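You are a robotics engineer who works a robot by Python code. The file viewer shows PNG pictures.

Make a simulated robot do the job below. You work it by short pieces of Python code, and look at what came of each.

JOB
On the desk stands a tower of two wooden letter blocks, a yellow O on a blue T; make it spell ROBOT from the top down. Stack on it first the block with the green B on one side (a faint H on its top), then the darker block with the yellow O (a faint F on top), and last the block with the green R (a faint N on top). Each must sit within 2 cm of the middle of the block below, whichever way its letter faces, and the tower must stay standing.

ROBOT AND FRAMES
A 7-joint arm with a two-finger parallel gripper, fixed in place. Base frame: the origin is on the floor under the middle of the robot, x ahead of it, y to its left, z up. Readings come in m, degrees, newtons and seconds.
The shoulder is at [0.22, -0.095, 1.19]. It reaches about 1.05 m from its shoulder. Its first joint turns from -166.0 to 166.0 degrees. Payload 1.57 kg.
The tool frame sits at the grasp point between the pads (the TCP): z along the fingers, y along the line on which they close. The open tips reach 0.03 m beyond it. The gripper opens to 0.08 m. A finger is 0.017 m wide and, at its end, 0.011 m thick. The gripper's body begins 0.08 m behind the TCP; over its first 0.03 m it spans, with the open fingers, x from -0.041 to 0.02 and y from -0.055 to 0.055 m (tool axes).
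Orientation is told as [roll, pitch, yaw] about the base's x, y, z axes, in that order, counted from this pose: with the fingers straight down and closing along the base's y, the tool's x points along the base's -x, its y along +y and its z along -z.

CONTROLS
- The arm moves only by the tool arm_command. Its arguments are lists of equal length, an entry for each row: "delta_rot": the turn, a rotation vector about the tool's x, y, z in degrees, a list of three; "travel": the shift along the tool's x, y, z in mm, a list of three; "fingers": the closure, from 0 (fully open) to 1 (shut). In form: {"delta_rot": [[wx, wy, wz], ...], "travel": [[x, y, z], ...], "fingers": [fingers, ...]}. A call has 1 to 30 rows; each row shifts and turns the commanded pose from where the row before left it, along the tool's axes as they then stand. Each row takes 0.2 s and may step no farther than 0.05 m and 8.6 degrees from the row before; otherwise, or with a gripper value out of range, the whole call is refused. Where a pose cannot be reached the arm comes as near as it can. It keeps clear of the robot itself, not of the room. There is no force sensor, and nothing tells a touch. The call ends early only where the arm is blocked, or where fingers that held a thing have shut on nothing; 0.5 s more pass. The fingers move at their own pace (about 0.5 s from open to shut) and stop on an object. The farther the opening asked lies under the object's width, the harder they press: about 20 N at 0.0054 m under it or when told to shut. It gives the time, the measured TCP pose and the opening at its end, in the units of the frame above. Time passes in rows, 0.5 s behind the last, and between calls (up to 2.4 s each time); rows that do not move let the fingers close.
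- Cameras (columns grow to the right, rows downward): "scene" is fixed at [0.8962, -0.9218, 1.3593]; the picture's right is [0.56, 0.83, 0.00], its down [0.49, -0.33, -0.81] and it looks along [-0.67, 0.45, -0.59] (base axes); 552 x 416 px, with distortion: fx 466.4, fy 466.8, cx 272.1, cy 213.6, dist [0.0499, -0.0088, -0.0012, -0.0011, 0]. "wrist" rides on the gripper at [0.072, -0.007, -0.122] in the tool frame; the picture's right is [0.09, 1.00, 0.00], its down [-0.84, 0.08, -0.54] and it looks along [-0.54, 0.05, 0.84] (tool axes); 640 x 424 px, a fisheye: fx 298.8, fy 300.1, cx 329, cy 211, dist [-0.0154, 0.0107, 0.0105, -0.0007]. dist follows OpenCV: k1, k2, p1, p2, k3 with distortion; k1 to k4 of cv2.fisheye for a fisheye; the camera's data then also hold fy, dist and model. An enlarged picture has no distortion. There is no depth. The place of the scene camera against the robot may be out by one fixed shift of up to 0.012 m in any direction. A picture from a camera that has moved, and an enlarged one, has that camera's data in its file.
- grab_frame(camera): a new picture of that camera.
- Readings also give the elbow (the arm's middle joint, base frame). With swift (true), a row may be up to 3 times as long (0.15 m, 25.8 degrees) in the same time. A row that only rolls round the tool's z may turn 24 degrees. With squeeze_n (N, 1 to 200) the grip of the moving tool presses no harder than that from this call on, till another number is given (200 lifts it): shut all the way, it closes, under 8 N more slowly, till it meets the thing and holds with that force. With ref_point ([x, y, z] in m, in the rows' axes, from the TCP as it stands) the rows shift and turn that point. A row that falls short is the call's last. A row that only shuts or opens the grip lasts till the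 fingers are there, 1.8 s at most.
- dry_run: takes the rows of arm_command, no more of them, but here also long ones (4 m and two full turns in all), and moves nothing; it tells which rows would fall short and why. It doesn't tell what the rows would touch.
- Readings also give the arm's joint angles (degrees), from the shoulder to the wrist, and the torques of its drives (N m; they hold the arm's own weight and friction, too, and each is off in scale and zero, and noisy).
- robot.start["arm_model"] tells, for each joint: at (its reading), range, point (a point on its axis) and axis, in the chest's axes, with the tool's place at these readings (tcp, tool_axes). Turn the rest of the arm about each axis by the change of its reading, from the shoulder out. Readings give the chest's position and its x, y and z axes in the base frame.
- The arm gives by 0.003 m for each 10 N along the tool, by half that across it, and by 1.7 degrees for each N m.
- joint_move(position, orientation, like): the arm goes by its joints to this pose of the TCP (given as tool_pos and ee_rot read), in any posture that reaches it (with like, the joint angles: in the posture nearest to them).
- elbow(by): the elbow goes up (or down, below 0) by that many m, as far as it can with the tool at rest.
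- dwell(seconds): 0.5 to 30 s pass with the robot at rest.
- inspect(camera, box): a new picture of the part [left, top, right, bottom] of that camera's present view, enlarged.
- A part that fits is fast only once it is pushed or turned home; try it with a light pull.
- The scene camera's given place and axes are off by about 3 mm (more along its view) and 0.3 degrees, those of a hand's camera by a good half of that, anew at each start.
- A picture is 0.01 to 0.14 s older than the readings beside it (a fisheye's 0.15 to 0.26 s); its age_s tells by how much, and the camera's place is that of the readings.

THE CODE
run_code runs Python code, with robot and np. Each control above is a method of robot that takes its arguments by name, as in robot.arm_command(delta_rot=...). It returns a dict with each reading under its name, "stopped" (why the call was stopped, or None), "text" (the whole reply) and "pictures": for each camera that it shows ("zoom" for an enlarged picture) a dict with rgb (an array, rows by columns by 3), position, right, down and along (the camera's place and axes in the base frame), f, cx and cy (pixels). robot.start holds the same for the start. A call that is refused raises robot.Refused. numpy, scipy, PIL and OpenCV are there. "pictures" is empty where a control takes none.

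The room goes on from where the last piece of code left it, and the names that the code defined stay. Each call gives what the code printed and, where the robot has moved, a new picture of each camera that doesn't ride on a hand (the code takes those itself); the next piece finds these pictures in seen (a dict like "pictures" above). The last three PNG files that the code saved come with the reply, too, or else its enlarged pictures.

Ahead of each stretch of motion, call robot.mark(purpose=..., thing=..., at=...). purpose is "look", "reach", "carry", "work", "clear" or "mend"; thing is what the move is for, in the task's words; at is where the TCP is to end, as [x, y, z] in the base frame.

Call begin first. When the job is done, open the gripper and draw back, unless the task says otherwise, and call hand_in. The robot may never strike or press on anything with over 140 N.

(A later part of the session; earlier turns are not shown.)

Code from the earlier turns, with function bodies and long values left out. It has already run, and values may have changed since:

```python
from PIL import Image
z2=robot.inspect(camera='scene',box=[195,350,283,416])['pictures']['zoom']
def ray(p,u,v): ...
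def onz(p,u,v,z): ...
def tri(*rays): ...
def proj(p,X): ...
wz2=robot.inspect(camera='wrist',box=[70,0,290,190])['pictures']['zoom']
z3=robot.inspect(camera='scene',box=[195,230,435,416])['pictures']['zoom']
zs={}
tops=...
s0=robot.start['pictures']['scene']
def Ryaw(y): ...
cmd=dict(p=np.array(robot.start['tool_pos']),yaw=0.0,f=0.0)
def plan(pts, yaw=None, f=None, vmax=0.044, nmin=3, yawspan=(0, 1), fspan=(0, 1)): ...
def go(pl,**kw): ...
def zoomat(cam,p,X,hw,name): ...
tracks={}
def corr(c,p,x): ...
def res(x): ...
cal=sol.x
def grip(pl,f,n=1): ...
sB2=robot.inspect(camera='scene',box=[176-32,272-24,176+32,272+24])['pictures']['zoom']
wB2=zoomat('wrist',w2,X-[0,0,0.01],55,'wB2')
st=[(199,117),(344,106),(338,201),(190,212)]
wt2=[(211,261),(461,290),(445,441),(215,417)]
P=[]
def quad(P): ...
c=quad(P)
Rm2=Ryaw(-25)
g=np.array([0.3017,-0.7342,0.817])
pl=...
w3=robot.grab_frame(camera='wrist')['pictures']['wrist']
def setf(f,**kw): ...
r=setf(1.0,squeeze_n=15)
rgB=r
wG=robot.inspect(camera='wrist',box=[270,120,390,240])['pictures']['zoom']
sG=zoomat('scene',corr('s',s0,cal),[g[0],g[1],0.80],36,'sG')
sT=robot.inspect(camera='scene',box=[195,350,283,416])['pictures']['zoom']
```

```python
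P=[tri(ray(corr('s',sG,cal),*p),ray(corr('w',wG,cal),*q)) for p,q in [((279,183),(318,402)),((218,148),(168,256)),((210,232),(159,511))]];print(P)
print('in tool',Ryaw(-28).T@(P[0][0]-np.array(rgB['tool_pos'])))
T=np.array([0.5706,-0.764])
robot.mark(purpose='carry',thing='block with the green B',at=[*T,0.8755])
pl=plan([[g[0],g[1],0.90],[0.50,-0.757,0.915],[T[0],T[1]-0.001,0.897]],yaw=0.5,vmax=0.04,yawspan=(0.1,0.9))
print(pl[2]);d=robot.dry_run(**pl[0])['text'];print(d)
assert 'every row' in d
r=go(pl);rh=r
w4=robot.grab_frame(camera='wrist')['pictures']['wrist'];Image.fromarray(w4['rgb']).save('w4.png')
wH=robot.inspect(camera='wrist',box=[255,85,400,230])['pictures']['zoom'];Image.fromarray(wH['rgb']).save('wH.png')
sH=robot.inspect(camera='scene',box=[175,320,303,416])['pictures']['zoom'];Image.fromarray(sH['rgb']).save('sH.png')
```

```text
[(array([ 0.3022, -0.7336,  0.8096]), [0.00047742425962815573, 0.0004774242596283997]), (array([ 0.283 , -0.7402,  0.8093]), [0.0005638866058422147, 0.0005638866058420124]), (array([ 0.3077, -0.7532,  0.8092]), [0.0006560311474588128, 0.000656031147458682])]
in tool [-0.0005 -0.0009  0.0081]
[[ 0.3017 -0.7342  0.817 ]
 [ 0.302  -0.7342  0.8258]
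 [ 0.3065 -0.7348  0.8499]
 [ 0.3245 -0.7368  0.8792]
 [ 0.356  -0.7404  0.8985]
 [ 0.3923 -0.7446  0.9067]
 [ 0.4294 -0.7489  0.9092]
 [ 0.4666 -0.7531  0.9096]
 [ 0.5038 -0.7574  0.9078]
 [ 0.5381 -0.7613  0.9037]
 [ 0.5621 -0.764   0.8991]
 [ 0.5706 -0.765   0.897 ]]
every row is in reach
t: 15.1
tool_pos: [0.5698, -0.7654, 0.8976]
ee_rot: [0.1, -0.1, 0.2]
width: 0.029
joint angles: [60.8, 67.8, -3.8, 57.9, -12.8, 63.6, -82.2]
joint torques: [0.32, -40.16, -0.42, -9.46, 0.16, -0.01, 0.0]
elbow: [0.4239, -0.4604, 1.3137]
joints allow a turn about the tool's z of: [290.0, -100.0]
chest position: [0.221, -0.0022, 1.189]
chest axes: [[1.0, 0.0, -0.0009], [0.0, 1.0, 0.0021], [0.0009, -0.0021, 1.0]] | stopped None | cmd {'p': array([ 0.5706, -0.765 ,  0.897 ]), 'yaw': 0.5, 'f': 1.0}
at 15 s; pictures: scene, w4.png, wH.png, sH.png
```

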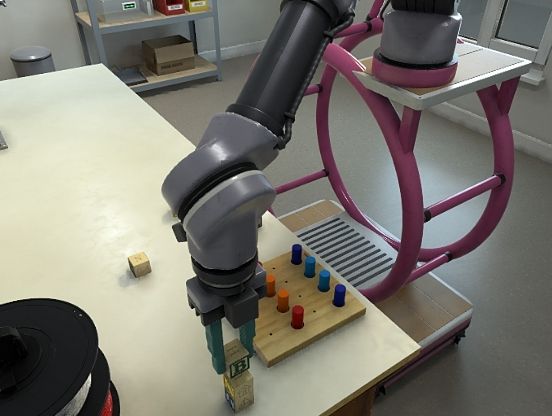

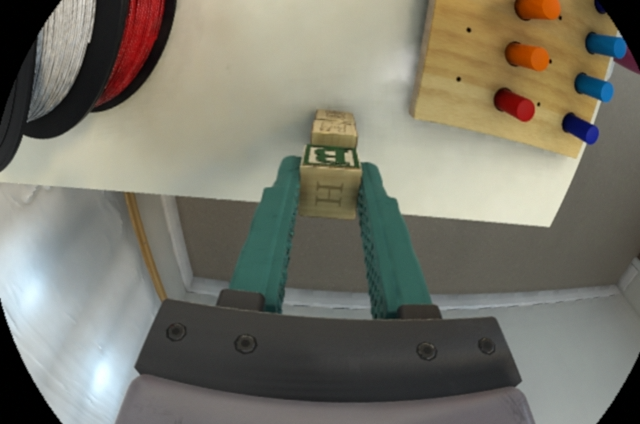

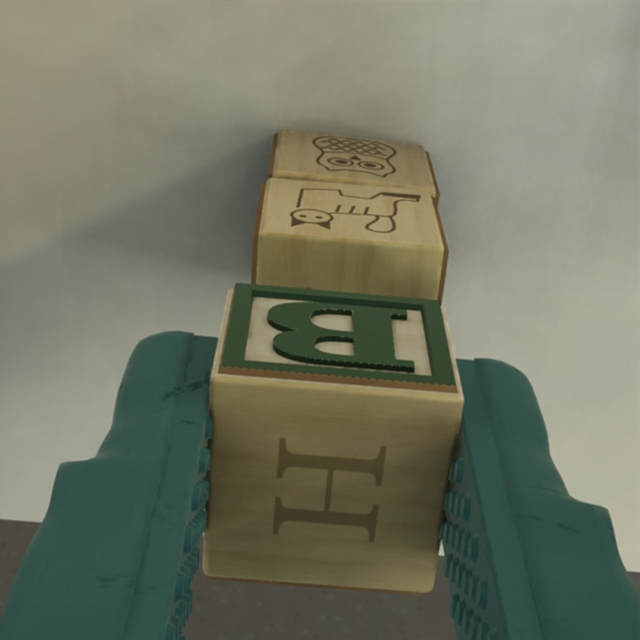

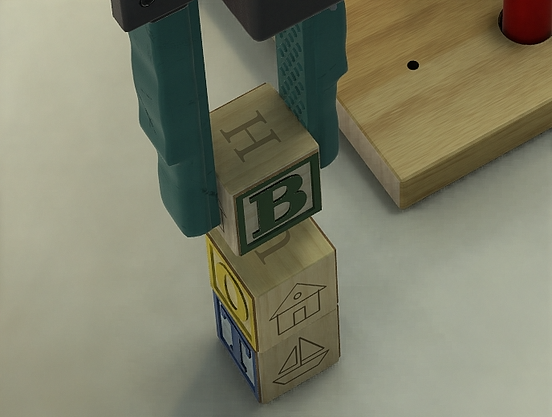

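```python
W=corr('w',wH,cal);S=corr('s',sH,cal);Z2=corr('s',z2,cal)
print('B',tri(ray(S,250,134),ray(W,328,490)),tri(ray(S,266,82),ray(W,464,394)),tri(ray(S,320,147),ray(W,433,594)),tri(ray(S,231,196),ray(W,202,574)))
print('T',tri(ray(Z2,176,145),ray(W,258,234)),tri(ray(Z2,291,80),ray(W,445,250)))
print('Bedge',onz(W,210,374,0.8893),onz(W,464,394,0.8893),onz(W,328,490,0.8893))
print('Tedge',onz(W,258,234,0.8385),onz(W,445,250,0.8385))
print('Tbase',onz(W,279,130,0.780),onz(W,424,146,0.780))
quad([onz(Z2,*p,0.8385) for p in [(176,145),(291,80),(362,174),(247,245)]])
print(onz(S,250,134,0.8893))
```

```text
B (array([ 0.57  , -0.7681,  0.8909]), [0.000286797012351715, 0.000286797012351812]) (array([ 0.5562, -0.7542,  0.8902]), [0.00017570614646075067, 0.00017570614646082703]) (array([ 0.5844, -0.7534,  0.89  ]), [0.0001583910841723352, 0.0001583910841721984]) (array([ 0.5843, -0.7826,  0.8898]), [0.0003480875268143307, 0.00034808752681441844])
T (array([ 0.557 , -0.7791,  0.8392]), [0.0008521989178224951, 0.0008521989178226284]) (array([ 0.5568, -0.7511,  0.8391]), [0.0007864333171709666, 0.0007864333171708894])
Bedge [ 0.5569 -0.7831  0.8893] [ 0.5567 -0.7539  0.8893] [ 0.5708 -0.7683  0.8893]
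Tedge [ 0.5569 -0.7799  0.8385] [ 0.5567 -0.7518  0.8385]
Tbase [ 0.5558 -0.7787  0.78  ] [ 0.5561 -0.7509  0.78  ]
[ 0.5707 -0.7639  0.8385] [0.028  0.0278 0.0279 0.0284] [  90.515     0.611   -88.225  -179.1638]
[ 0.5689 -0.7672  0.8893]
at 15 s; pictures: none, as the robot has not moved
```

```python
pB=cmd['p']+[0.0005,0.0027,-0.0222]
robot.mark(purpose='carry',thing='block with the green B',at=pB.tolist())
r=go(plan([pB+[0,0,0.012],pB],vmax=0.008))
wH=robot.inspect(camera='wrist',box=[255,85,400,230])['pictures']['zoom'];Image.fromarray(wH['rgb']).save('wH.png')
sH=robot.inspect(camera='scene',box=[183,332,295,416])['pictures']['zoom'];Image.fromarray(sH['rgb']).save('sH.png')
cO=quad([onz(corr('s',zs['O'],cal),*p,0.809) for p in tops['O']])
```

```text
t: 16.4
tool_pos: [0.5699, -0.7617, 0.8758]
ee_rot: [0.1, -0.1, 0.2]
width: 0.029
joint angles: [60.7, 69.3, -3.6, 58.1, -12.2, 61.6, -81.4]
joint torques: [0.16, -39.35, -0.35, -8.64, 0.12, -0.14, 0.03]
elbow: [0.4248, -0.4626, 1.3056]
joints allow a turn about the tool's z of: [290.0, -100.0]
chest position: [0.2211, -0.0021, 1.189]
chest axes: [[1.0, 0.0, -0.0009], [0.0, 1.0, 0.002], [0.0009, -0.002, 1.0]] | stopped None | cmd {'p': array([ 0.5711, -0.7623,  0.8748]), 'yaw': 0.5, 'f': 1.0}
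[ 0.1214 -0.6457  0.809 ] [0.0293 0.0272 0.029  0.0282] [  77.3743  -12.2134 -100.6586  168.4644]
at 16 s; pictures: scene, wH.png, sH.png
```

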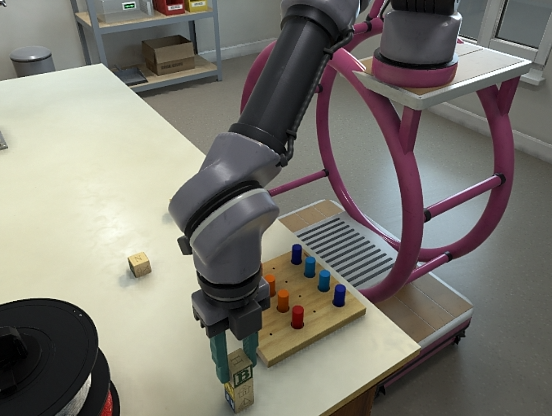

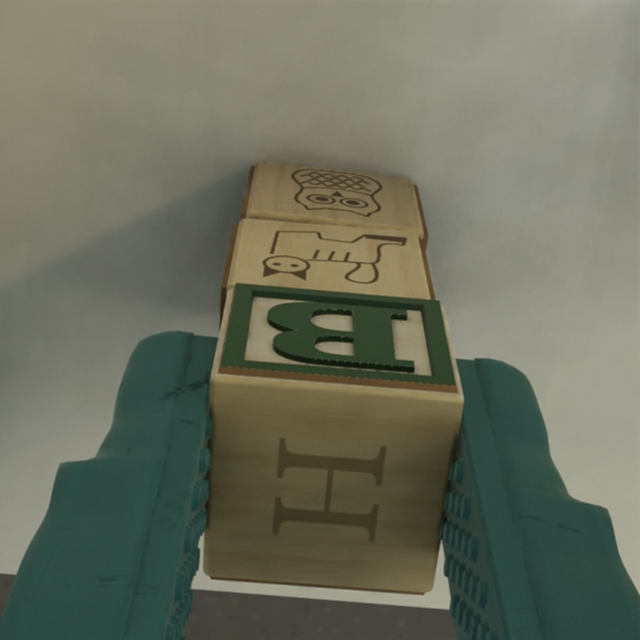

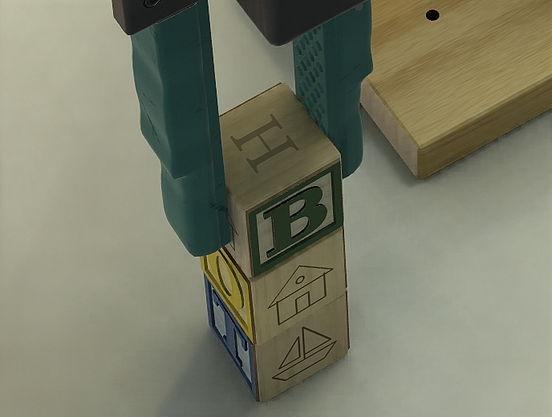

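```python
def release(up):
    f=0.27;cmd['f']=f
    rows,end,P=plan(up,vmax=0.025)
    rows['travel'].insert(0,[0,0,0]);rows['delta_rot'].insert(0,[0,0,0]);rows['fingers'].insert(0,f)
    return go((rows,end,P))
up=pB+[-0.01,0,0.045]
robot.mark(purpose='clear',thing='block with the green B',at=up.tolist())
r=release([pB+[0,0,0.035],up])
gO=np.array([0.1216,-0.646,0.817])
robot.mark(purpose='reach',thing='darker block with the yellow O',at=gO.tolist())
pl=plan([[0.15,-0.653,0.94],gO+[0,0,0.045]],yaw=-11.7)
d=robot.dry_run(**pl[0])['text'];print(d);assert 'every row' in d
r=go(pl)
w5=robot.grab_frame(camera='wrist')['pictures']['wrist'];Image.fromarray(w5['rgb']).save('w5.png')
wO=zoomat('wrist',w5,[gO[0],gO[1],0.80],55,'wO')
sT=robot.inspect(camera='scene',box=[183,332,295,416])['pictures']['zoom'];Image.fromarray(sT['rgb']).save('sT.png')
```

```text
t: 18.2
tool_pos: [0.5595, -0.7615, 0.9225]
ee_rot: [0.2, -0.1, 0.2]
width: 0.0591
joint angles: [61.3, 64.4, -3.7, 61.4, -13.0, 63.6, -82.8]
joint torques: [-0.14, -38.05, -0.51, -10.23, 0.01, 0.03, 0.02]
elbow: [0.415, -0.4556, 1.3418]
joints allow a turn about the tool's z of: [300.0, -100.0]
chest position: [0.2211, -0.0022, 1.189]
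chest axes: [[1.0, 0.0, -0.0009], [0.0, 1.0, 0.0021], [0.0009, -0.0021, 1.0]] | stopped None | cmd {'p': array([ 0.5611, -0.7623,  0.9198]), 'yaw': 0.5, 'f': 0.27}
every row is in reach
t: 21.9
tool_pos: [0.1207, -0.6468, 0.8645]
ee_rot: [0.1, -0.2, -11.5]
width: 0.0591
joint angles: [99.8, 51.8, -0.8, 104.4, -4.7, 27.6, -97.9]
joint torques: [0.1, -31.0, -0.46, -5.23, 0.13, -0.05, 0.08]
elbow: [0.1587, -0.4558, 1.4277]
joints allow a turn about the tool's z of: [340.0, -120.0]
chest position: [0.2206, -0.002, 1.1891]
chest axes: [[1.0, -0.0001, -0.0005], [0.0001, 1.0, 0.0019], [0.0005, -0.0019, 1.0]] | stopped None | cmd {'p': array([ 0.1216, -0.646 ,  0.862 ]), 'yaw': -11.7, 'f': 0.27}
at 22 s; pictures: scene, w5.png, wO.png, sT.png
```

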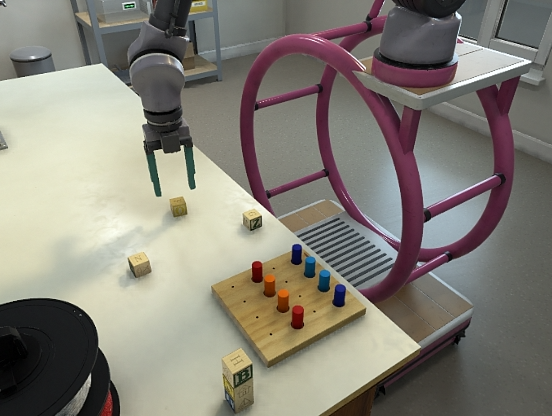

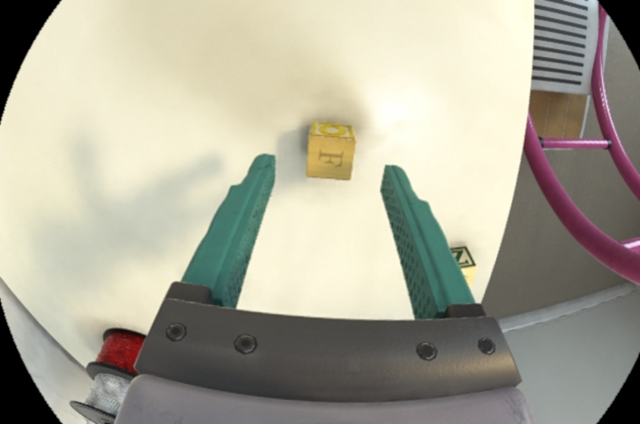

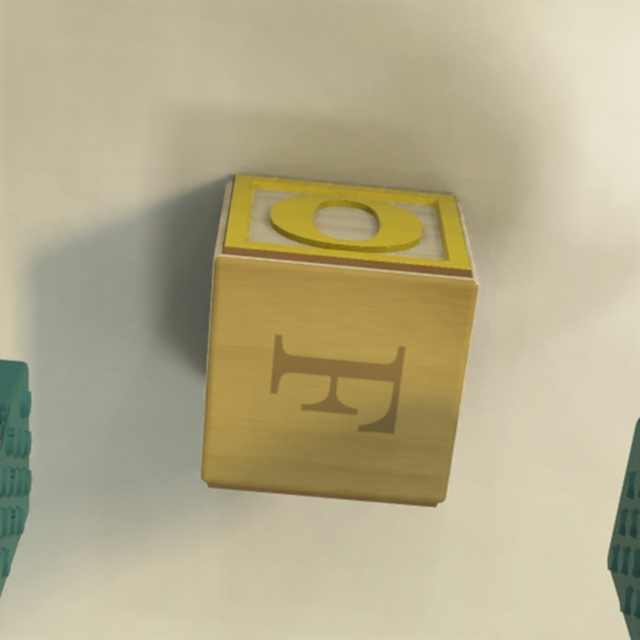

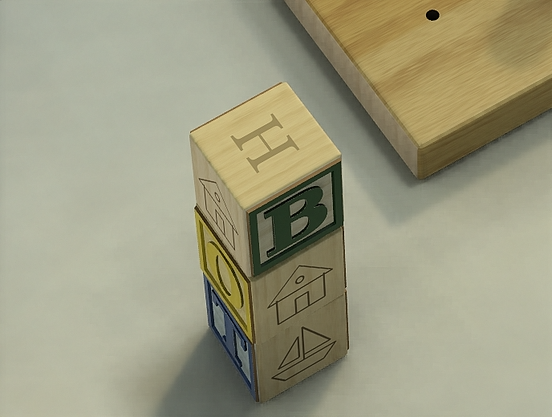

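```python
wt=[(215,254),(479,280),(445,503),(201,483)]
c=quad([onz(corr('w',wO,cal),*p,0.809) for p in wt])
c2=quad([tri(ray(corr('s',zs['O'],cal),*p),ray(corr('w',wO,cal),*q))[0] for p,q in zip(tops['O'],wt)])
cmd['p']=np.array(r['tool_pos'])
gO=np.array([*((c+c2)/2)[:2],0.8175])
assert np.linalg.norm(gO[:2]-cmd['p'][:2])<0.006
robot.mark(purpose='reach',thing='darker block with the yellow O',at=gO.tolist())
r=go(grip(plan([gO+[0,0,0.025],gO],vmax=0.018),1.0),squeeze_n=15);rgO=r
wG=robot.inspect(camera='wrist',box=[270,120,390,240])['pictures']['zoom'];Image.fromarray(wG['rgb']).save('wG.png')
sG=zoomat('scene',corr('s',s0,cal),[gO[0],gO[1],0.80],36,'sG')
```

```text
[ 0.1226 -0.6472  0.809 ] [0.0293 0.0277 0.0293 0.028 ] [  77.777   -11.901  -101.7012  168.0708]
[ 0.1224 -0.6466  0.8098] [0.0292 0.0275 0.029  0.0279] [  77.6437  -12.1412 -101.4846  168.2931]
t: 24.8
tool_pos: [0.1234, -0.6445, 0.8152]
ee_rot: [0.1, 0.1, -12.0]
width: 0.0289
joint angles: [99.4, 57.3, -0.9, 102.8, -3.6, 23.0, -95.7]
joint torques: [1.03, -32.0, -0.07, -5.33, 0.03, 0.01, 0.04]
elbow: [0.1559, -0.4768, 1.3904]
joints allow a turn about the tool's z of: [340.0, -120.0]
chest position: [0.2206, -0.002, 1.1891]
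chest axes: [[1.0, 0.0, -0.0005], [0.0, 1.0, 0.0019], [0.0005, -0.0019, 1.0]] | stopped None | cmd {'p': array([ 0.1225, -0.6469,  0.8175]), 'yaw': -11.7, 'f': 1.0}
at 25 s; pictures: scene, wG.png, sG.png
```

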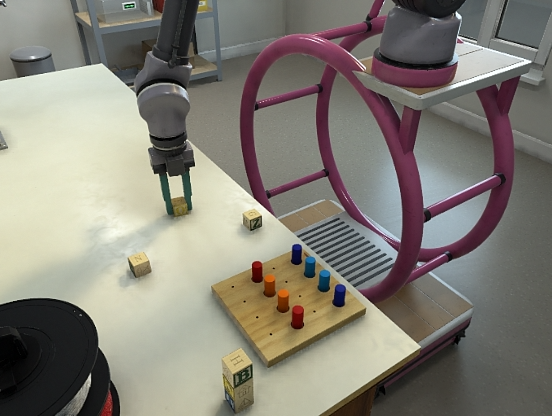

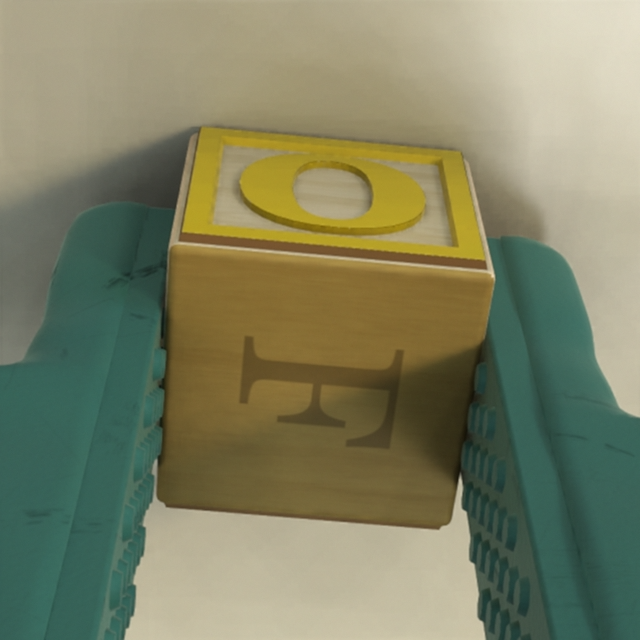

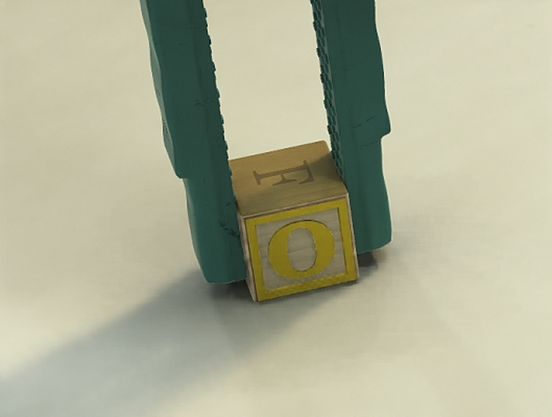

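```python
cmd['p']=np.array([0.1234,-0.6455,0.8151])
c=quad([onz(corr('w',wG,cal),*p,0.8092) for p in [(170,243),(495,272),(451,525),(156,502)]])
print('in tool',Ryaw(-12).T@(c-np.array(rgO['tool_pos'])))
pO=np.array([0.5712,-0.7622,0.903])
robot.mark(purpose='carry',thing='darker block with the yellow O',at=pO.tolist())
pl=plan([[cmd['p'][0],cmd['p'][1],0.91],[0.49,-0.742,0.95],pO+[0,0,0.022]],yaw=0.5,vmax=0.043,yawspan=(0.1,0.9))
d=robot.dry_run(**pl[0])['text'];print(d);assert 'every row' in d
r=go(pl);rh=r
wH=robot.inspect(camera='wrist',box=[255,85,400,230])['pictures']['zoom'];Image.fromarray(wH['rgb']).save('wH.png')
sH=robot.inspect(camera='scene',box=[165,305,313,416])['pictures']['zoom'];Image.fromarray(sH['rgb']).save('sH.png')
```

```text
[ 0.1225 -0.6468  0.8092] [0.0295 0.0279 0.0297 0.0279] [  77.5455  -12.3035 -102.3364  167.3599]
in tool [ 0.0004 -0.0024  0.006 ]
every row is in reach
t: 29.1
tool_pos: [0.5713, -0.7617, 0.9261]
ee_rot: [0.0, 0.0, 0.3]
width: 0.0289
joint angles: [60.8, 64.8, -3.2, 59.7, -14.2, 65.0, -82.0]
joint torques: [0.5, -39.25, -0.27, -10.37, 0.1, -0.05, -0.12]
elbow: [0.42, -0.4536, 1.3383]
joints allow a turn about the tool's z of: [300.0, -100.0]
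chest position: [0.2211, -0.0021, 1.189]
chest axes: [[1.0, 0.0, -0.0009], [0.0, 1.0, 0.0021], [0.0009, -0.0021, 1.0]] | stopped None | cmd {'p': array([ 0.5712, -0.7622,  0.925 ]), 'yaw': 0.5, 'f': 1.0}
at 29 s; pictures: scene, wH.png, sH.png
```

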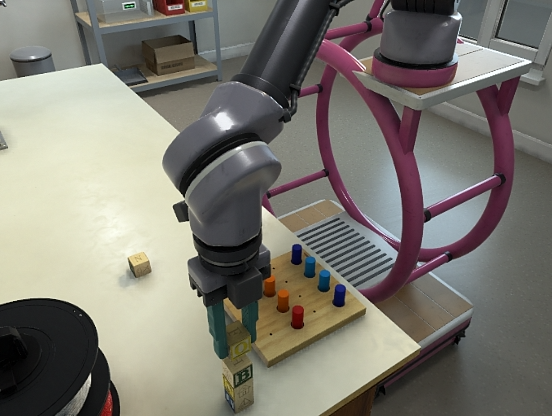

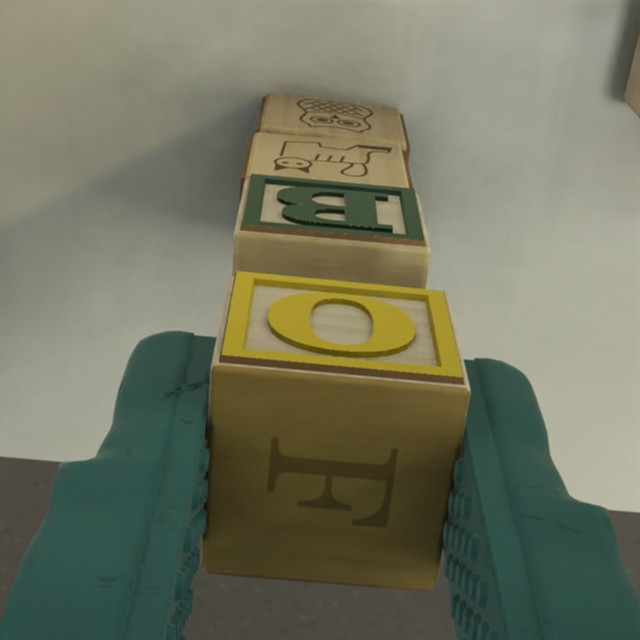

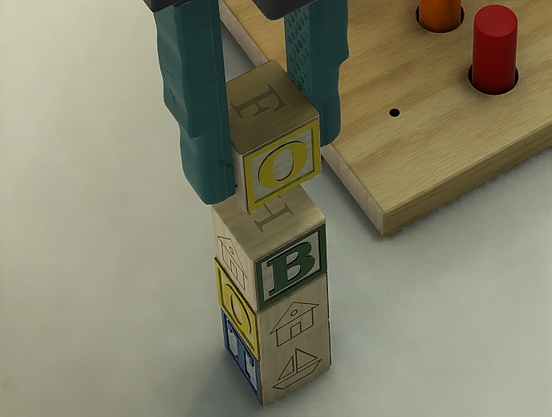

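```python
W=corr('w',wH,cal);S=corr('s',sH,cal);ST=corr('s',sT,cal)
print('O',tri(ray(S,273,58),ray(W,471,389)),tri(ray(S,319,115),ray(W,437,590)),tri(ray(S,242,158),ray(W,201,568)))
print('B',tri(ray(ST,190,133),ray(W,234,232)),tri(ray(ST,287,82),ray(W,431,249)))
print('Oedge',onz(W,211,363,0.9205),onz(W,471,389,0.9205))
print('Bedge',onz(W,234,232,0.868),onz(W,431,249,0.868))
quad([onz(ST,*p,0.868) for p in [(190,133),(287,82),(342,158),(244,212)]])
print((onz(S,273,58,0.9205)+onz(S,242,158,0.9205))/2)
```

```text
O (array([ 0.5555, -0.7499,  0.9216]), [0.00020367331846384527, 0.00020367331846360136]) (array([ 0.5834, -0.7495,  0.9208]), [0.00011651235121837942, 0.00011651235121843876]) (array([ 0.5835, -0.7785,  0.9201]), [0.00040243214023064257, 0.00040243214023093075])
B (array([ 0.5575, -0.7789,  0.8694]), [0.00043845317701871983, 0.00043845317701857325]) (array([ 0.5574, -0.7497,  0.8687]), [0.00025721022968475864, 0.00025721022968478114])
Oedge [ 0.5557 -0.7788  0.9205] [ 0.5561 -0.7495  0.9205]
Bedge [ 0.5578 -0.7794  0.868 ] [ 0.5576 -0.7499  0.868 ]
[ 0.5708 -0.7638  0.868 ] [0.0289 0.0281 0.0286 0.0281] [ 89.3239  -1.1331 -90.5936 179.3914]
[ 0.5693 -0.7639  0.9205]
at 29 s; pictures: none, as the robot has not moved
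```

```python
pO=cmd['p']+[0.0017,-0.0007,-0.0234]
robot.mark(purpose='carry',thing='darker block with the yellow O',at=pO.tolist())
r=go(plan([pO+[0,0,0.012],pO],vmax=0.008))
wH=robot.inspect(camera='wrist',box=[255,85,400,230])['pictures']['zoom'];Image.fromarray(wH['rgb']).save('wH.png')
sH=robot.inspect(camera='scene',box=[183,315,295,399])['pictures']['zoom'];Image.fromarray(sH['rgb']).save('sH.png')
sR=robot.inspect(camera='scene',box=[139-32,265-24,139+32,265+24])['pictures']['zoom'];Image.fromarray(sR['rgb']).save('sR.png')
```

```text
t: 30.2
tool_pos: [0.5721, -0.7632, 0.9035]
ee_rot: [0.0, 0.0, 0.3]
width: 0.0289
joint angles: [60.8, 67.1, -3.0, 58.6, -13.8, 63.7, -81.5]
joint torques: [1.01, -38.54, 0.07, -9.96, 0.1, -0.03, 0.0]
elbow: [0.4223, -0.4594, 1.3271]
joints allow a turn about the tool's z of: [290.0, -100.0]
chest position: [0.221, -0.0021, 1.189]
chest axes: [[1.0, 0.0, -0.0009], [0.0, 1.0, 0.002], [0.0009, -0.002, 1.0]] | stopped None | cmd {'p': array([ 0.5729, -0.7629,  0.9016]), 'yaw': 0.5, 'f': 1.0}
at 30 s; pictures: scene, wH.png, sH.png, sR.png
```

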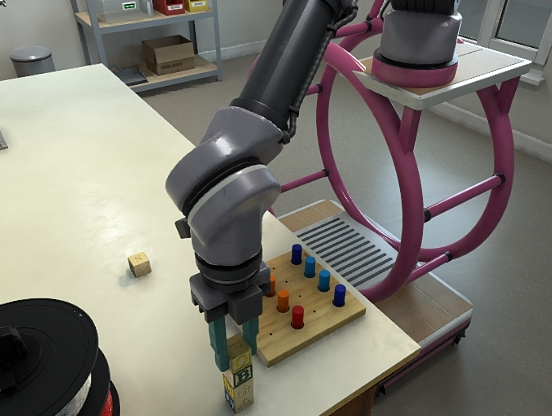

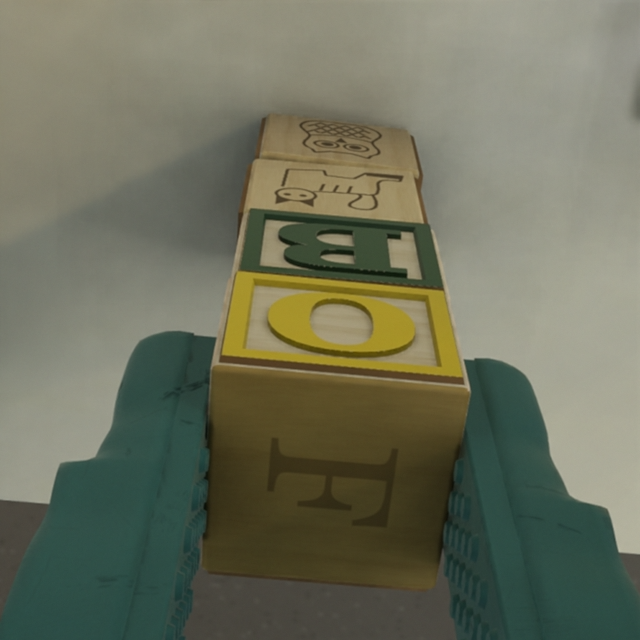

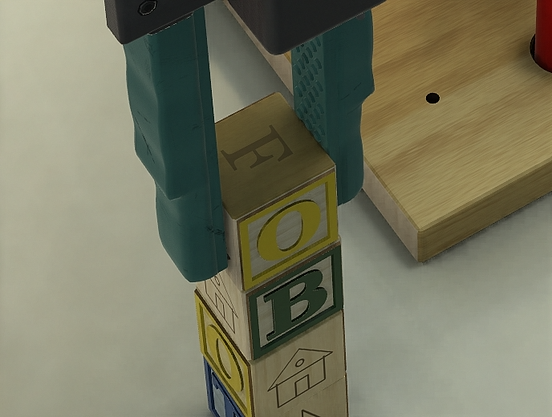

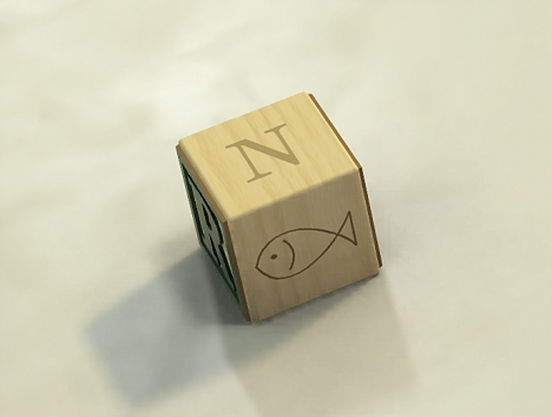

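```python
sp=np.array([onz(corr('w',w4,cal),*p,0.783) for p in [(176,8),(166,50),(140,88),(105,109)]]);print(sp)
sp0=np.array([onz(corr('w',wz2,cal),*p,0.783) for p in [(5,268),(40,325),(58,385),(40,422)]]);print(sp0)
assert sp[:,1].max()<-0.87
up=pO+[-0.01,0,0.045]
robot.mark(purpose='clear',thing='darker block with the yellow O',at=up.tolist())
r=release([pO+[0,0,0.035],up])
gR=np.array([0.2482,-0.7802,0.816])
robot.mark(purpose='reach',thing='block with the green R',at=gR.tolist())
pl=plan([[0.27,-0.778,0.95],gR+[0,0,0.045]],yaw=0)
d=robot.dry_run(**pl[0])['text'];print(d);assert 'every row' in d
r=go(pl)
w6=robot.grab_frame(camera='wrist')['pictures']['wrist'];Image.fromarray(w6['rgb']).save('w6.png')
wR=zoomat('wrist',w6,[gR[0],gR[1],0.80],55,'wR')
sT=robot.inspect(camera='scene',box=[175,320,303,416])['pictures']['zoom'];Image.fromarray(sT['rgb']).save('sT.png')
```

```text
[[ 0.4718 -0.8982  0.783 ]
 [ 0.5063 -0.9078  0.783 ]
 [ 0.5374 -0.9371  0.783 ]
 [ 0.5545 -0.983   0.783 ]]
[[ 0.434  -0.8977  0.783 ]
 [ 0.4685 -0.8963  0.783 ]
 [ 0.5105 -0.9097  0.783 ]
 [ 0.5414 -0.9432  0.783 ]]
t: 31.9
tool_pos: [0.5617, -0.7637, 0.948]
ee_rot: [0.0, 0.0, 0.3]
width: 0.059
joint angles: [61.4, 62.5, -3.2, 61.1, -14.6, 66.1, -83.0]
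joint torques: [-0.05, -37.74, -0.36, -10.05, 0.02, -0.01, 0.04]
elbow: [0.4142, -0.451, 1.3538]
joints allow a turn about the tool's z of: [300.0, -100.0]
chest position: [0.221, -0.0021, 1.189]
chest axes: [[1.0, 0.0001, -0.0009], [-0.0001, 1.0, 0.002], [0.0009, -0.002, 1.0]] | stopped None | cmd {'p': array([ 0.5629, -0.7629,  0.9466]), 'yaw': 0.5, 'f': 0.27}
every row is in reach
t: 35.0
tool_pos: [0.2499, -0.7781, 0.8613]
ee_rot: [0.2, 0.0, -0.1]
width: 0.059
joint angles: [86.4, 62.2, -1.9, 77.6, -9.5, 46.8, -101.4]
joint torques: [0.33, -36.63, -0.03, -8.45, 0.01, 0.05, 0.13]
elbow: [0.2434, -0.5004, 1.3564]
joints allow a turn about the tool's z of: [330.0, -90.0]
chest position: [0.2208, -0.0023, 1.1891]
chest axes: [[1.0, 0.0, -0.0007], [0.0, 1.0, 0.0022], [0.0007, -0.0022, 1.0]] | stopped None | cmd {'p': array([ 0.2482, -0.7802,  0.861 ]), 'yaw': 0, 'f': 0.27}
at 35 s; pictures: scene, w6.png, wR.png, sT.png
```

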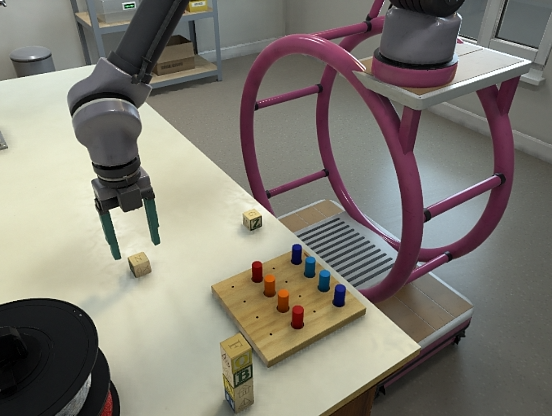

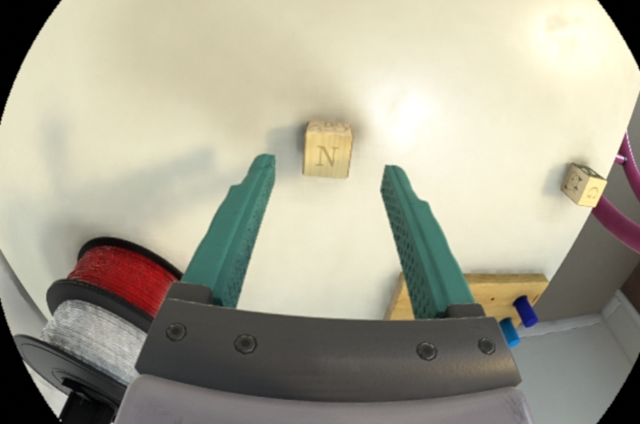

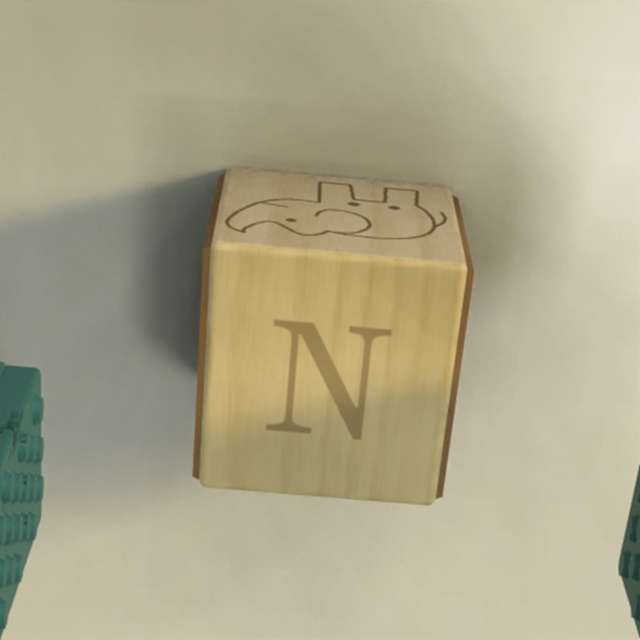

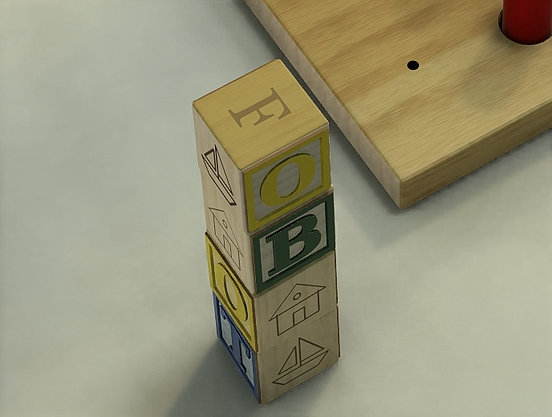

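```python
wt=[(212,240),(468,263),(435,505),(200,487)]
c=quad([onz(corr('w',wR,cal),*p,0.809) for p in wt])
dxy=c[:2]-np.array(r['tool_pos'])[:2];print(dxy)
assert np.linalg.norm(dxy)<0.006
gR=np.array([*(cmd['p'][:2]+dxy+[0,0.0005]),0.8165])
robot.mark(purpose='reach',thing='block with the green R',at=gR.tolist())
r=go(grip(plan([gR+[0,0,0.025],gR],vmax=0.018),1.0),squeeze_n=15);rgR=r
wG=robot.inspect(camera='wrist',box=[270,120,390,240])['pictures']['zoom'];Image.fromarray(wG['rgb']).save('wG.png')
sG=zoomat('scene',corr('s',s0,cal),[gR[0],gR[1],0.80],36,'sG')
```

```text
[ 0.249 -0.782  0.809] [0.0278 0.0294 0.0278 0.0295] [ 89.687   -0.1129 -90.009  179.8826]
[-0.0009 -0.0039]
t: 38.0
tool_pos: [0.2493, -0.7825, 0.8175]
ee_rot: [0.1, 0.0, -0.2]
width: 0.0286
joint angles: [86.7, 67.0, -1.6, 75.0, -9.0, 44.2, -100.5]
joint torques: [-0.03, -36.45, -0.2, -7.74, 0.0, -0.12, -0.03]
elbow: [0.2419, -0.5107, 1.3195]
joints allow a turn about the tool's z of: [330.0, -90.0]
chest position: [0.2207, -0.0023, 1.1891]
chest axes: [[1.0, -0.0001, -0.0006], [0.0001, 1.0, 0.0021], [0.0006, -0.0021, 1.0]] | stopped None | cmd {'p': array([ 0.2473, -0.7836,  0.8165]), 'yaw': 0, 'f': 1.0}
at 38 s; pictures: scene, wG.png, sG.png
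```

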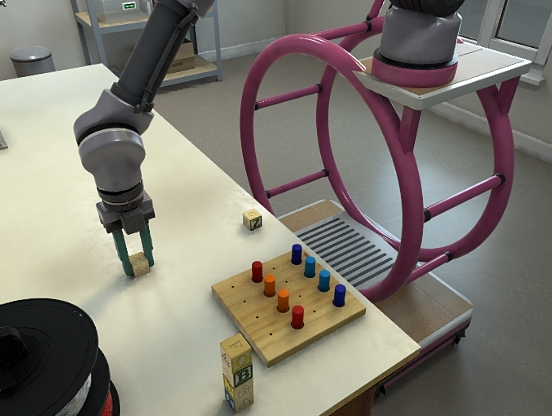

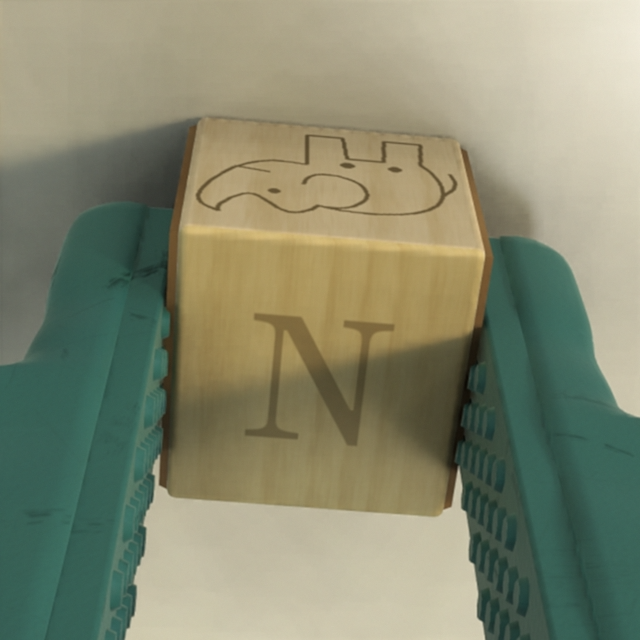

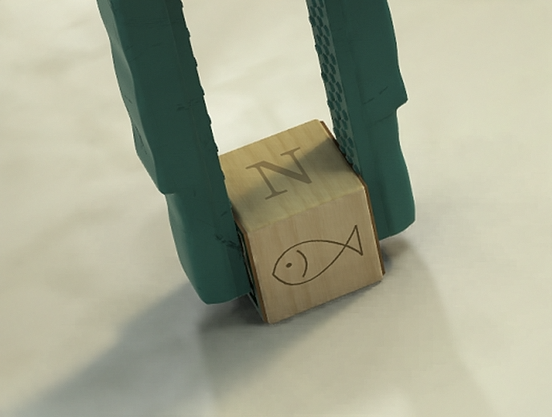

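```python
pR=np.array([0.5729,-0.7626,0.933])
robot.mark(purpose='carry',thing='block with the green R',at=pR.tolist())
pl=plan([[cmd['p'][0],cmd['p'][1]+0.002,0.91],[0.48,-0.764,0.98],pR+[0,0,0.022]],yaw=0.6,vmax=0.042)
d=robot.dry_run(**pl[0])['text'];print(d);assert 'every row' in d
r=go(pl);rh=r
wH=robot.inspect(camera='wrist',box=[255,85,400,230])['pictures']['zoom'];Image.fromarray(wH['rgb']).save('wH.png')
sH=robot.inspect(camera='scene',box=[170,290,303,390])['pictures']['zoom'];Image.fromarray(sH['rgb']).save('sH.png')
```

```text
every row is in reach
t: 41.0
tool_pos: [0.5728, -0.7609, 0.9552]
ee_rot: [-0.1, 0.1, 0.3]
width: 0.0286
joint angles: [60.3, 62.6, -3.6, 59.7, -14.9, 67.7, -82.7]
joint torques: [0.22, -39.42, 0.06, -9.44, 0.16, -0.12, 0.05]
elbow: [0.417, -0.4457, 1.3524]
joints allow a turn about the tool's z of: [300.0, -100.0]
chest position: [0.2211, -0.0021, 1.189]
chest axes: [[1.0, 0.0001, -0.0009], [-0.0001, 1.0, 0.0021], [0.0009, -0.0021, 1.0]] | stopped None | cmd {'p': array([ 0.5729, -0.7626,  0.955 ]), 'yaw': 0.6, 'f': 1.0}
at 41 s; pictures: scene, wH.png, sH.png
```

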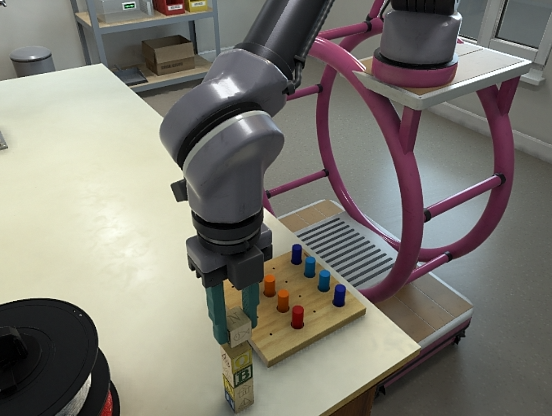

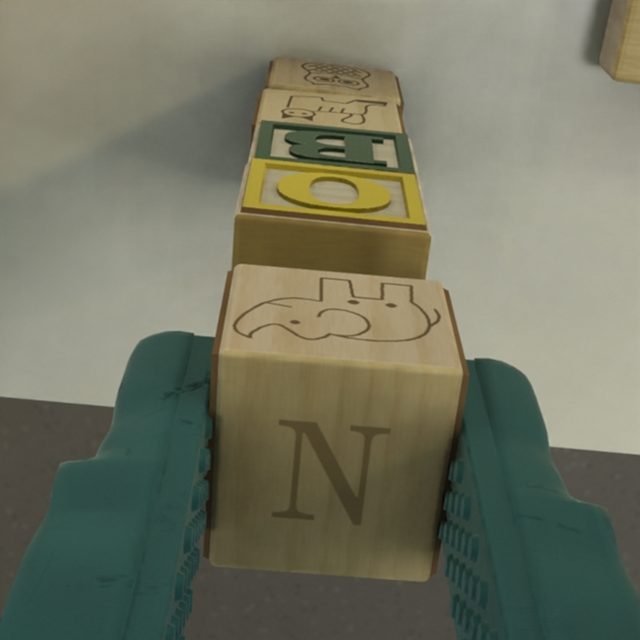

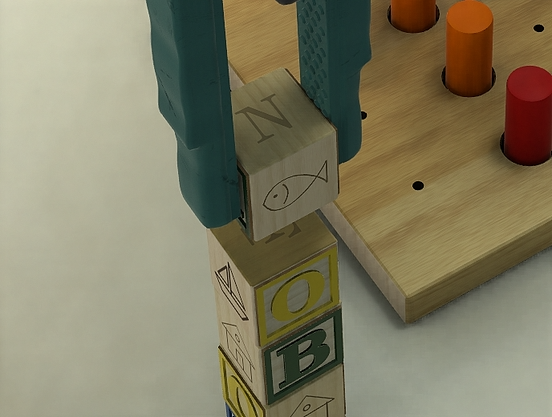

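```python
W=corr('w',wH,cal);S=corr('s',sH,cal);ST=corr('s',sT,cal)
print('R',tri(ray(S,282,66),ray(W,463,369)),tri(ray(S,335,130),ray(W,430,582)),tri(ray(S,249,176),ray(W,210,567)))
print('O',tri(ray(ST,192,101),ray(W,234,213)),tri(ray(ST,280,58),ray(W,431,233)))
quad([onz(W,*p,0.9485) for p in [(219,349),(463,369),(430,582),(210,567)]])
print('Oedge',onz(W,234,213,0.898),onz(W,431,233,0.898))
quad([onz(ST,*p,0.898) for p in [(192,101),(280,58),(329,123),(241,169)]])
print((onz(S,282,66,0.9485)+onz(S,249,176,0.9485))/2)
```

```text
R (array([ 0.5573, -0.7504,  0.9487]), [0.0002585910483175739, 0.0002585910483173592]) (array([ 0.5863, -0.7503,  0.949 ]), [5.5563738749203144e-05, 5.556373874914572e-05]) (array([ 0.5867, -0.7781,  0.9489]), [9.09426121138426e-05, 9.094261211401754e-05])
O (array([ 0.557 , -0.7793,  0.8999]), [0.0005462746494823725, 0.0005462746494821671]) (array([ 0.5574, -0.7503,  0.8991]), [0.00037037091407439795, 0.00037037091407444913])
[ 0.5721 -0.7644  0.9485] [0.0278 0.0293 0.0279 0.0295] [  90.3738    0.716   -89.2895 -179.5018]
Oedge [ 0.5574 -0.7799  0.898 ] [ 0.5576 -0.7505  0.898 ]
[ 0.5701 -0.7639  0.898 ] [0.0287 0.0276 0.0283 0.0279] [ 88.2495  -0.8418 -91.1206 179.9931]
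[ 0.5718 -0.764   0.9485]
at 41 s; pictures: none, as the robot has not moved
```

```python
pR=cmd['p']+[-0.0005,-0.0008,-0.0219]
robot.mark(purpose='carry',thing='block with the green R',at=pR.tolist())
r=go(plan([pR+[0,0,0.012],pR],vmax=0.007))
wH=robot.inspect(camera='wrist',box=[255,85,400,230])['pictures']['zoom'];Image.fromarray(wH['rgb']).save('wH.png')
sH=robot.inspect(camera='scene',box=[180,300,292,384])['pictures']['zoom'];Image.fromarray(sH['rgb']).save('sH.png')
```

```text
t: 42.1
tool_pos: [0.5742, -0.7638, 0.935]
ee_rot: [0.0, 0.1, 0.3]
width: 0.0286
joint angles: [60.5, 64.5, -3.4, 59.0, -14.5, 66.2, -82.3]
joint torques: [0.77, -36.42, -0.21, -8.98, -0.02, -0.06, 0.01]
elbow: [0.4192, -0.4521, 1.3392]
joints allow a turn about the tool's z of: [300.0, -100.0]
chest position: [0.221, -0.002, 1.189]
chest axes: [[1.0, 0.0, -0.0008], [0.0, 1.0, 0.0019], [0.0008, -0.0019, 1.0]] | stopped None | cmd {'p': array([ 0.5724, -0.7634,  0.9331]), 'yaw': 0.6, 'f': 1.0}
at 42 s; pictures: scene, wH.png, sH.png
```

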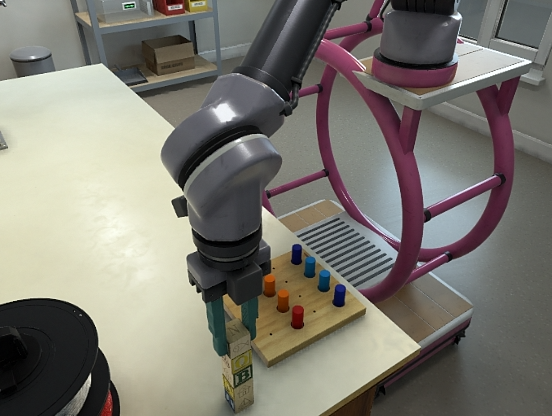

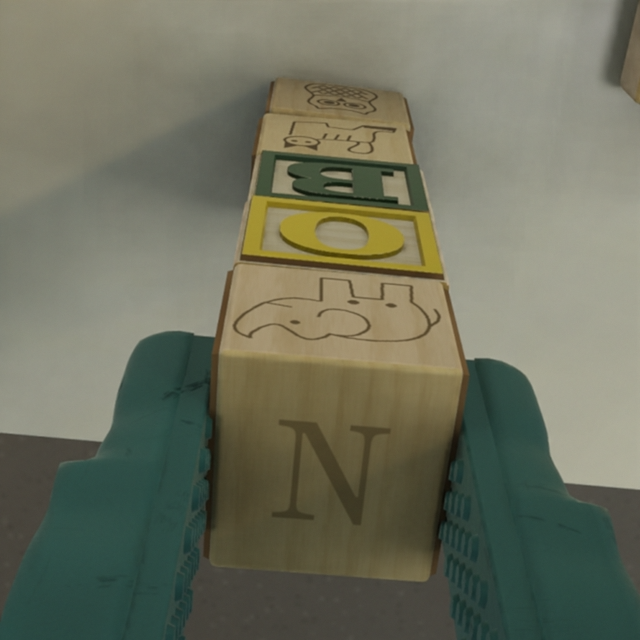

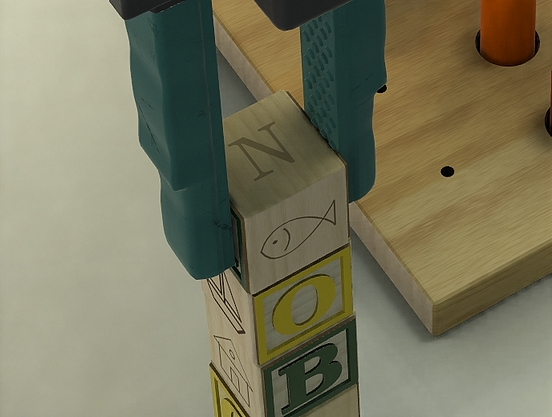

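```python
end=np.array([0.55,-0.70,1.06])
robot.mark(purpose='clear',thing='block with the green R',at=end.tolist())
cmd['f']=0.27
rows,e,P=plan([pR+[0,0,0.06],pR+[0,0,0.10],end],f=0.0,vmax=0.03,fspan=(0,0.4))
rows['travel'].insert(0,[0,0,0]);rows['delta_rot'].insert(0,[0,0,0]);rows['fingers'].insert(0,0.27)
r=go((rows,e,P))
w7=robot.grab_frame(camera='wrist')['pictures']['wrist']
wE=zoomat('wrist',w7,[0.571,-0.764,0.87],60,'wE')
sE=robot.inspect(camera='scene',box=[160,302,312,416])['pictures']['zoom'];Image.fromarray(sE['rgb']).save('sE.png')
```

```text
t: 45.1
tool_pos: [0.5498, -0.6991, 1.0606]
ee_rot: [0.1, 0.2, 0.7]
width: 0.08
joint angles: [59.1, 46.1, -3.8, 76.7, -15.3, 67.3, -82.6]
joint torques: [0.34, -34.32, -0.48, -10.04, 0.17, -0.09, 0.01]
elbow: [0.3931, -0.3903, 1.4606]
joints allow a turn about the tool's z of: [340.0, -110.0]
chest position: [0.221, -0.0019, 1.189]
chest axes: [[1.0, 0.0, -0.0008], [0.0, 1.0, 0.0018], [0.0008, -0.0018, 1.0]] | stopped None | cmd {'p': array([ 0.55, -0.7 ,  1.06]), 'yaw': 0.6, 'f': 0.0}
at 45 s; pictures: scene, wE.png, sE.png
```

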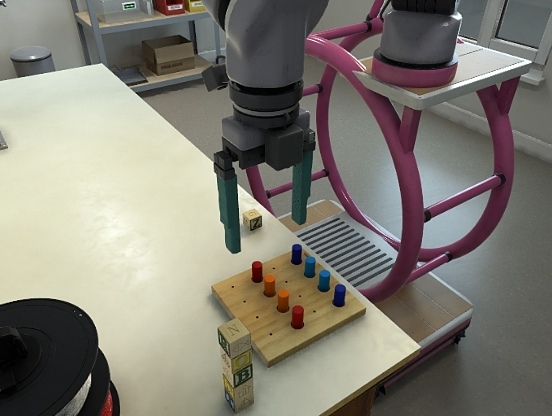

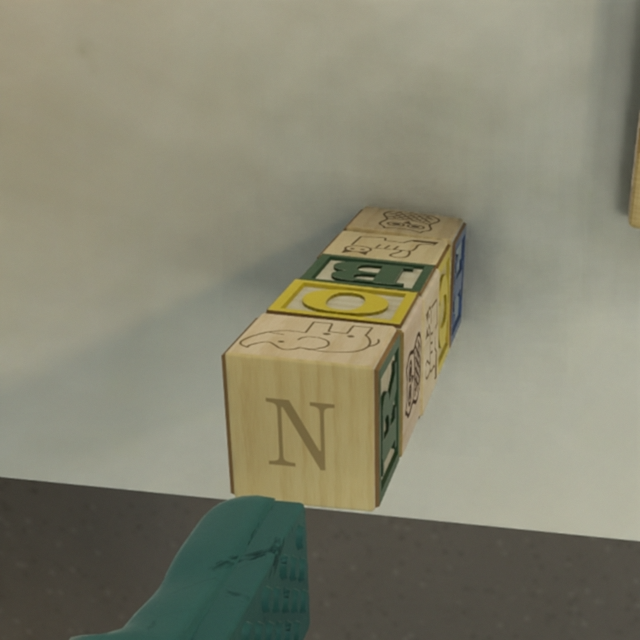

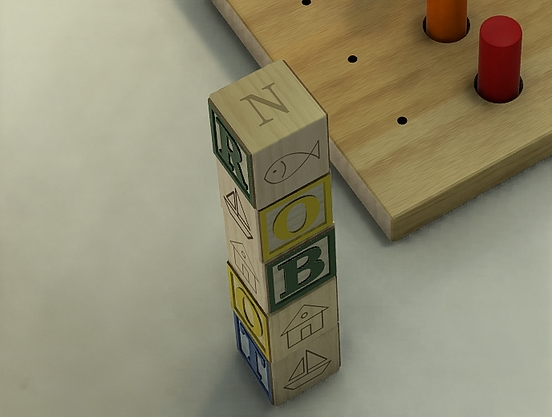

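Request:
hand_in()

```text
Handed in.
```

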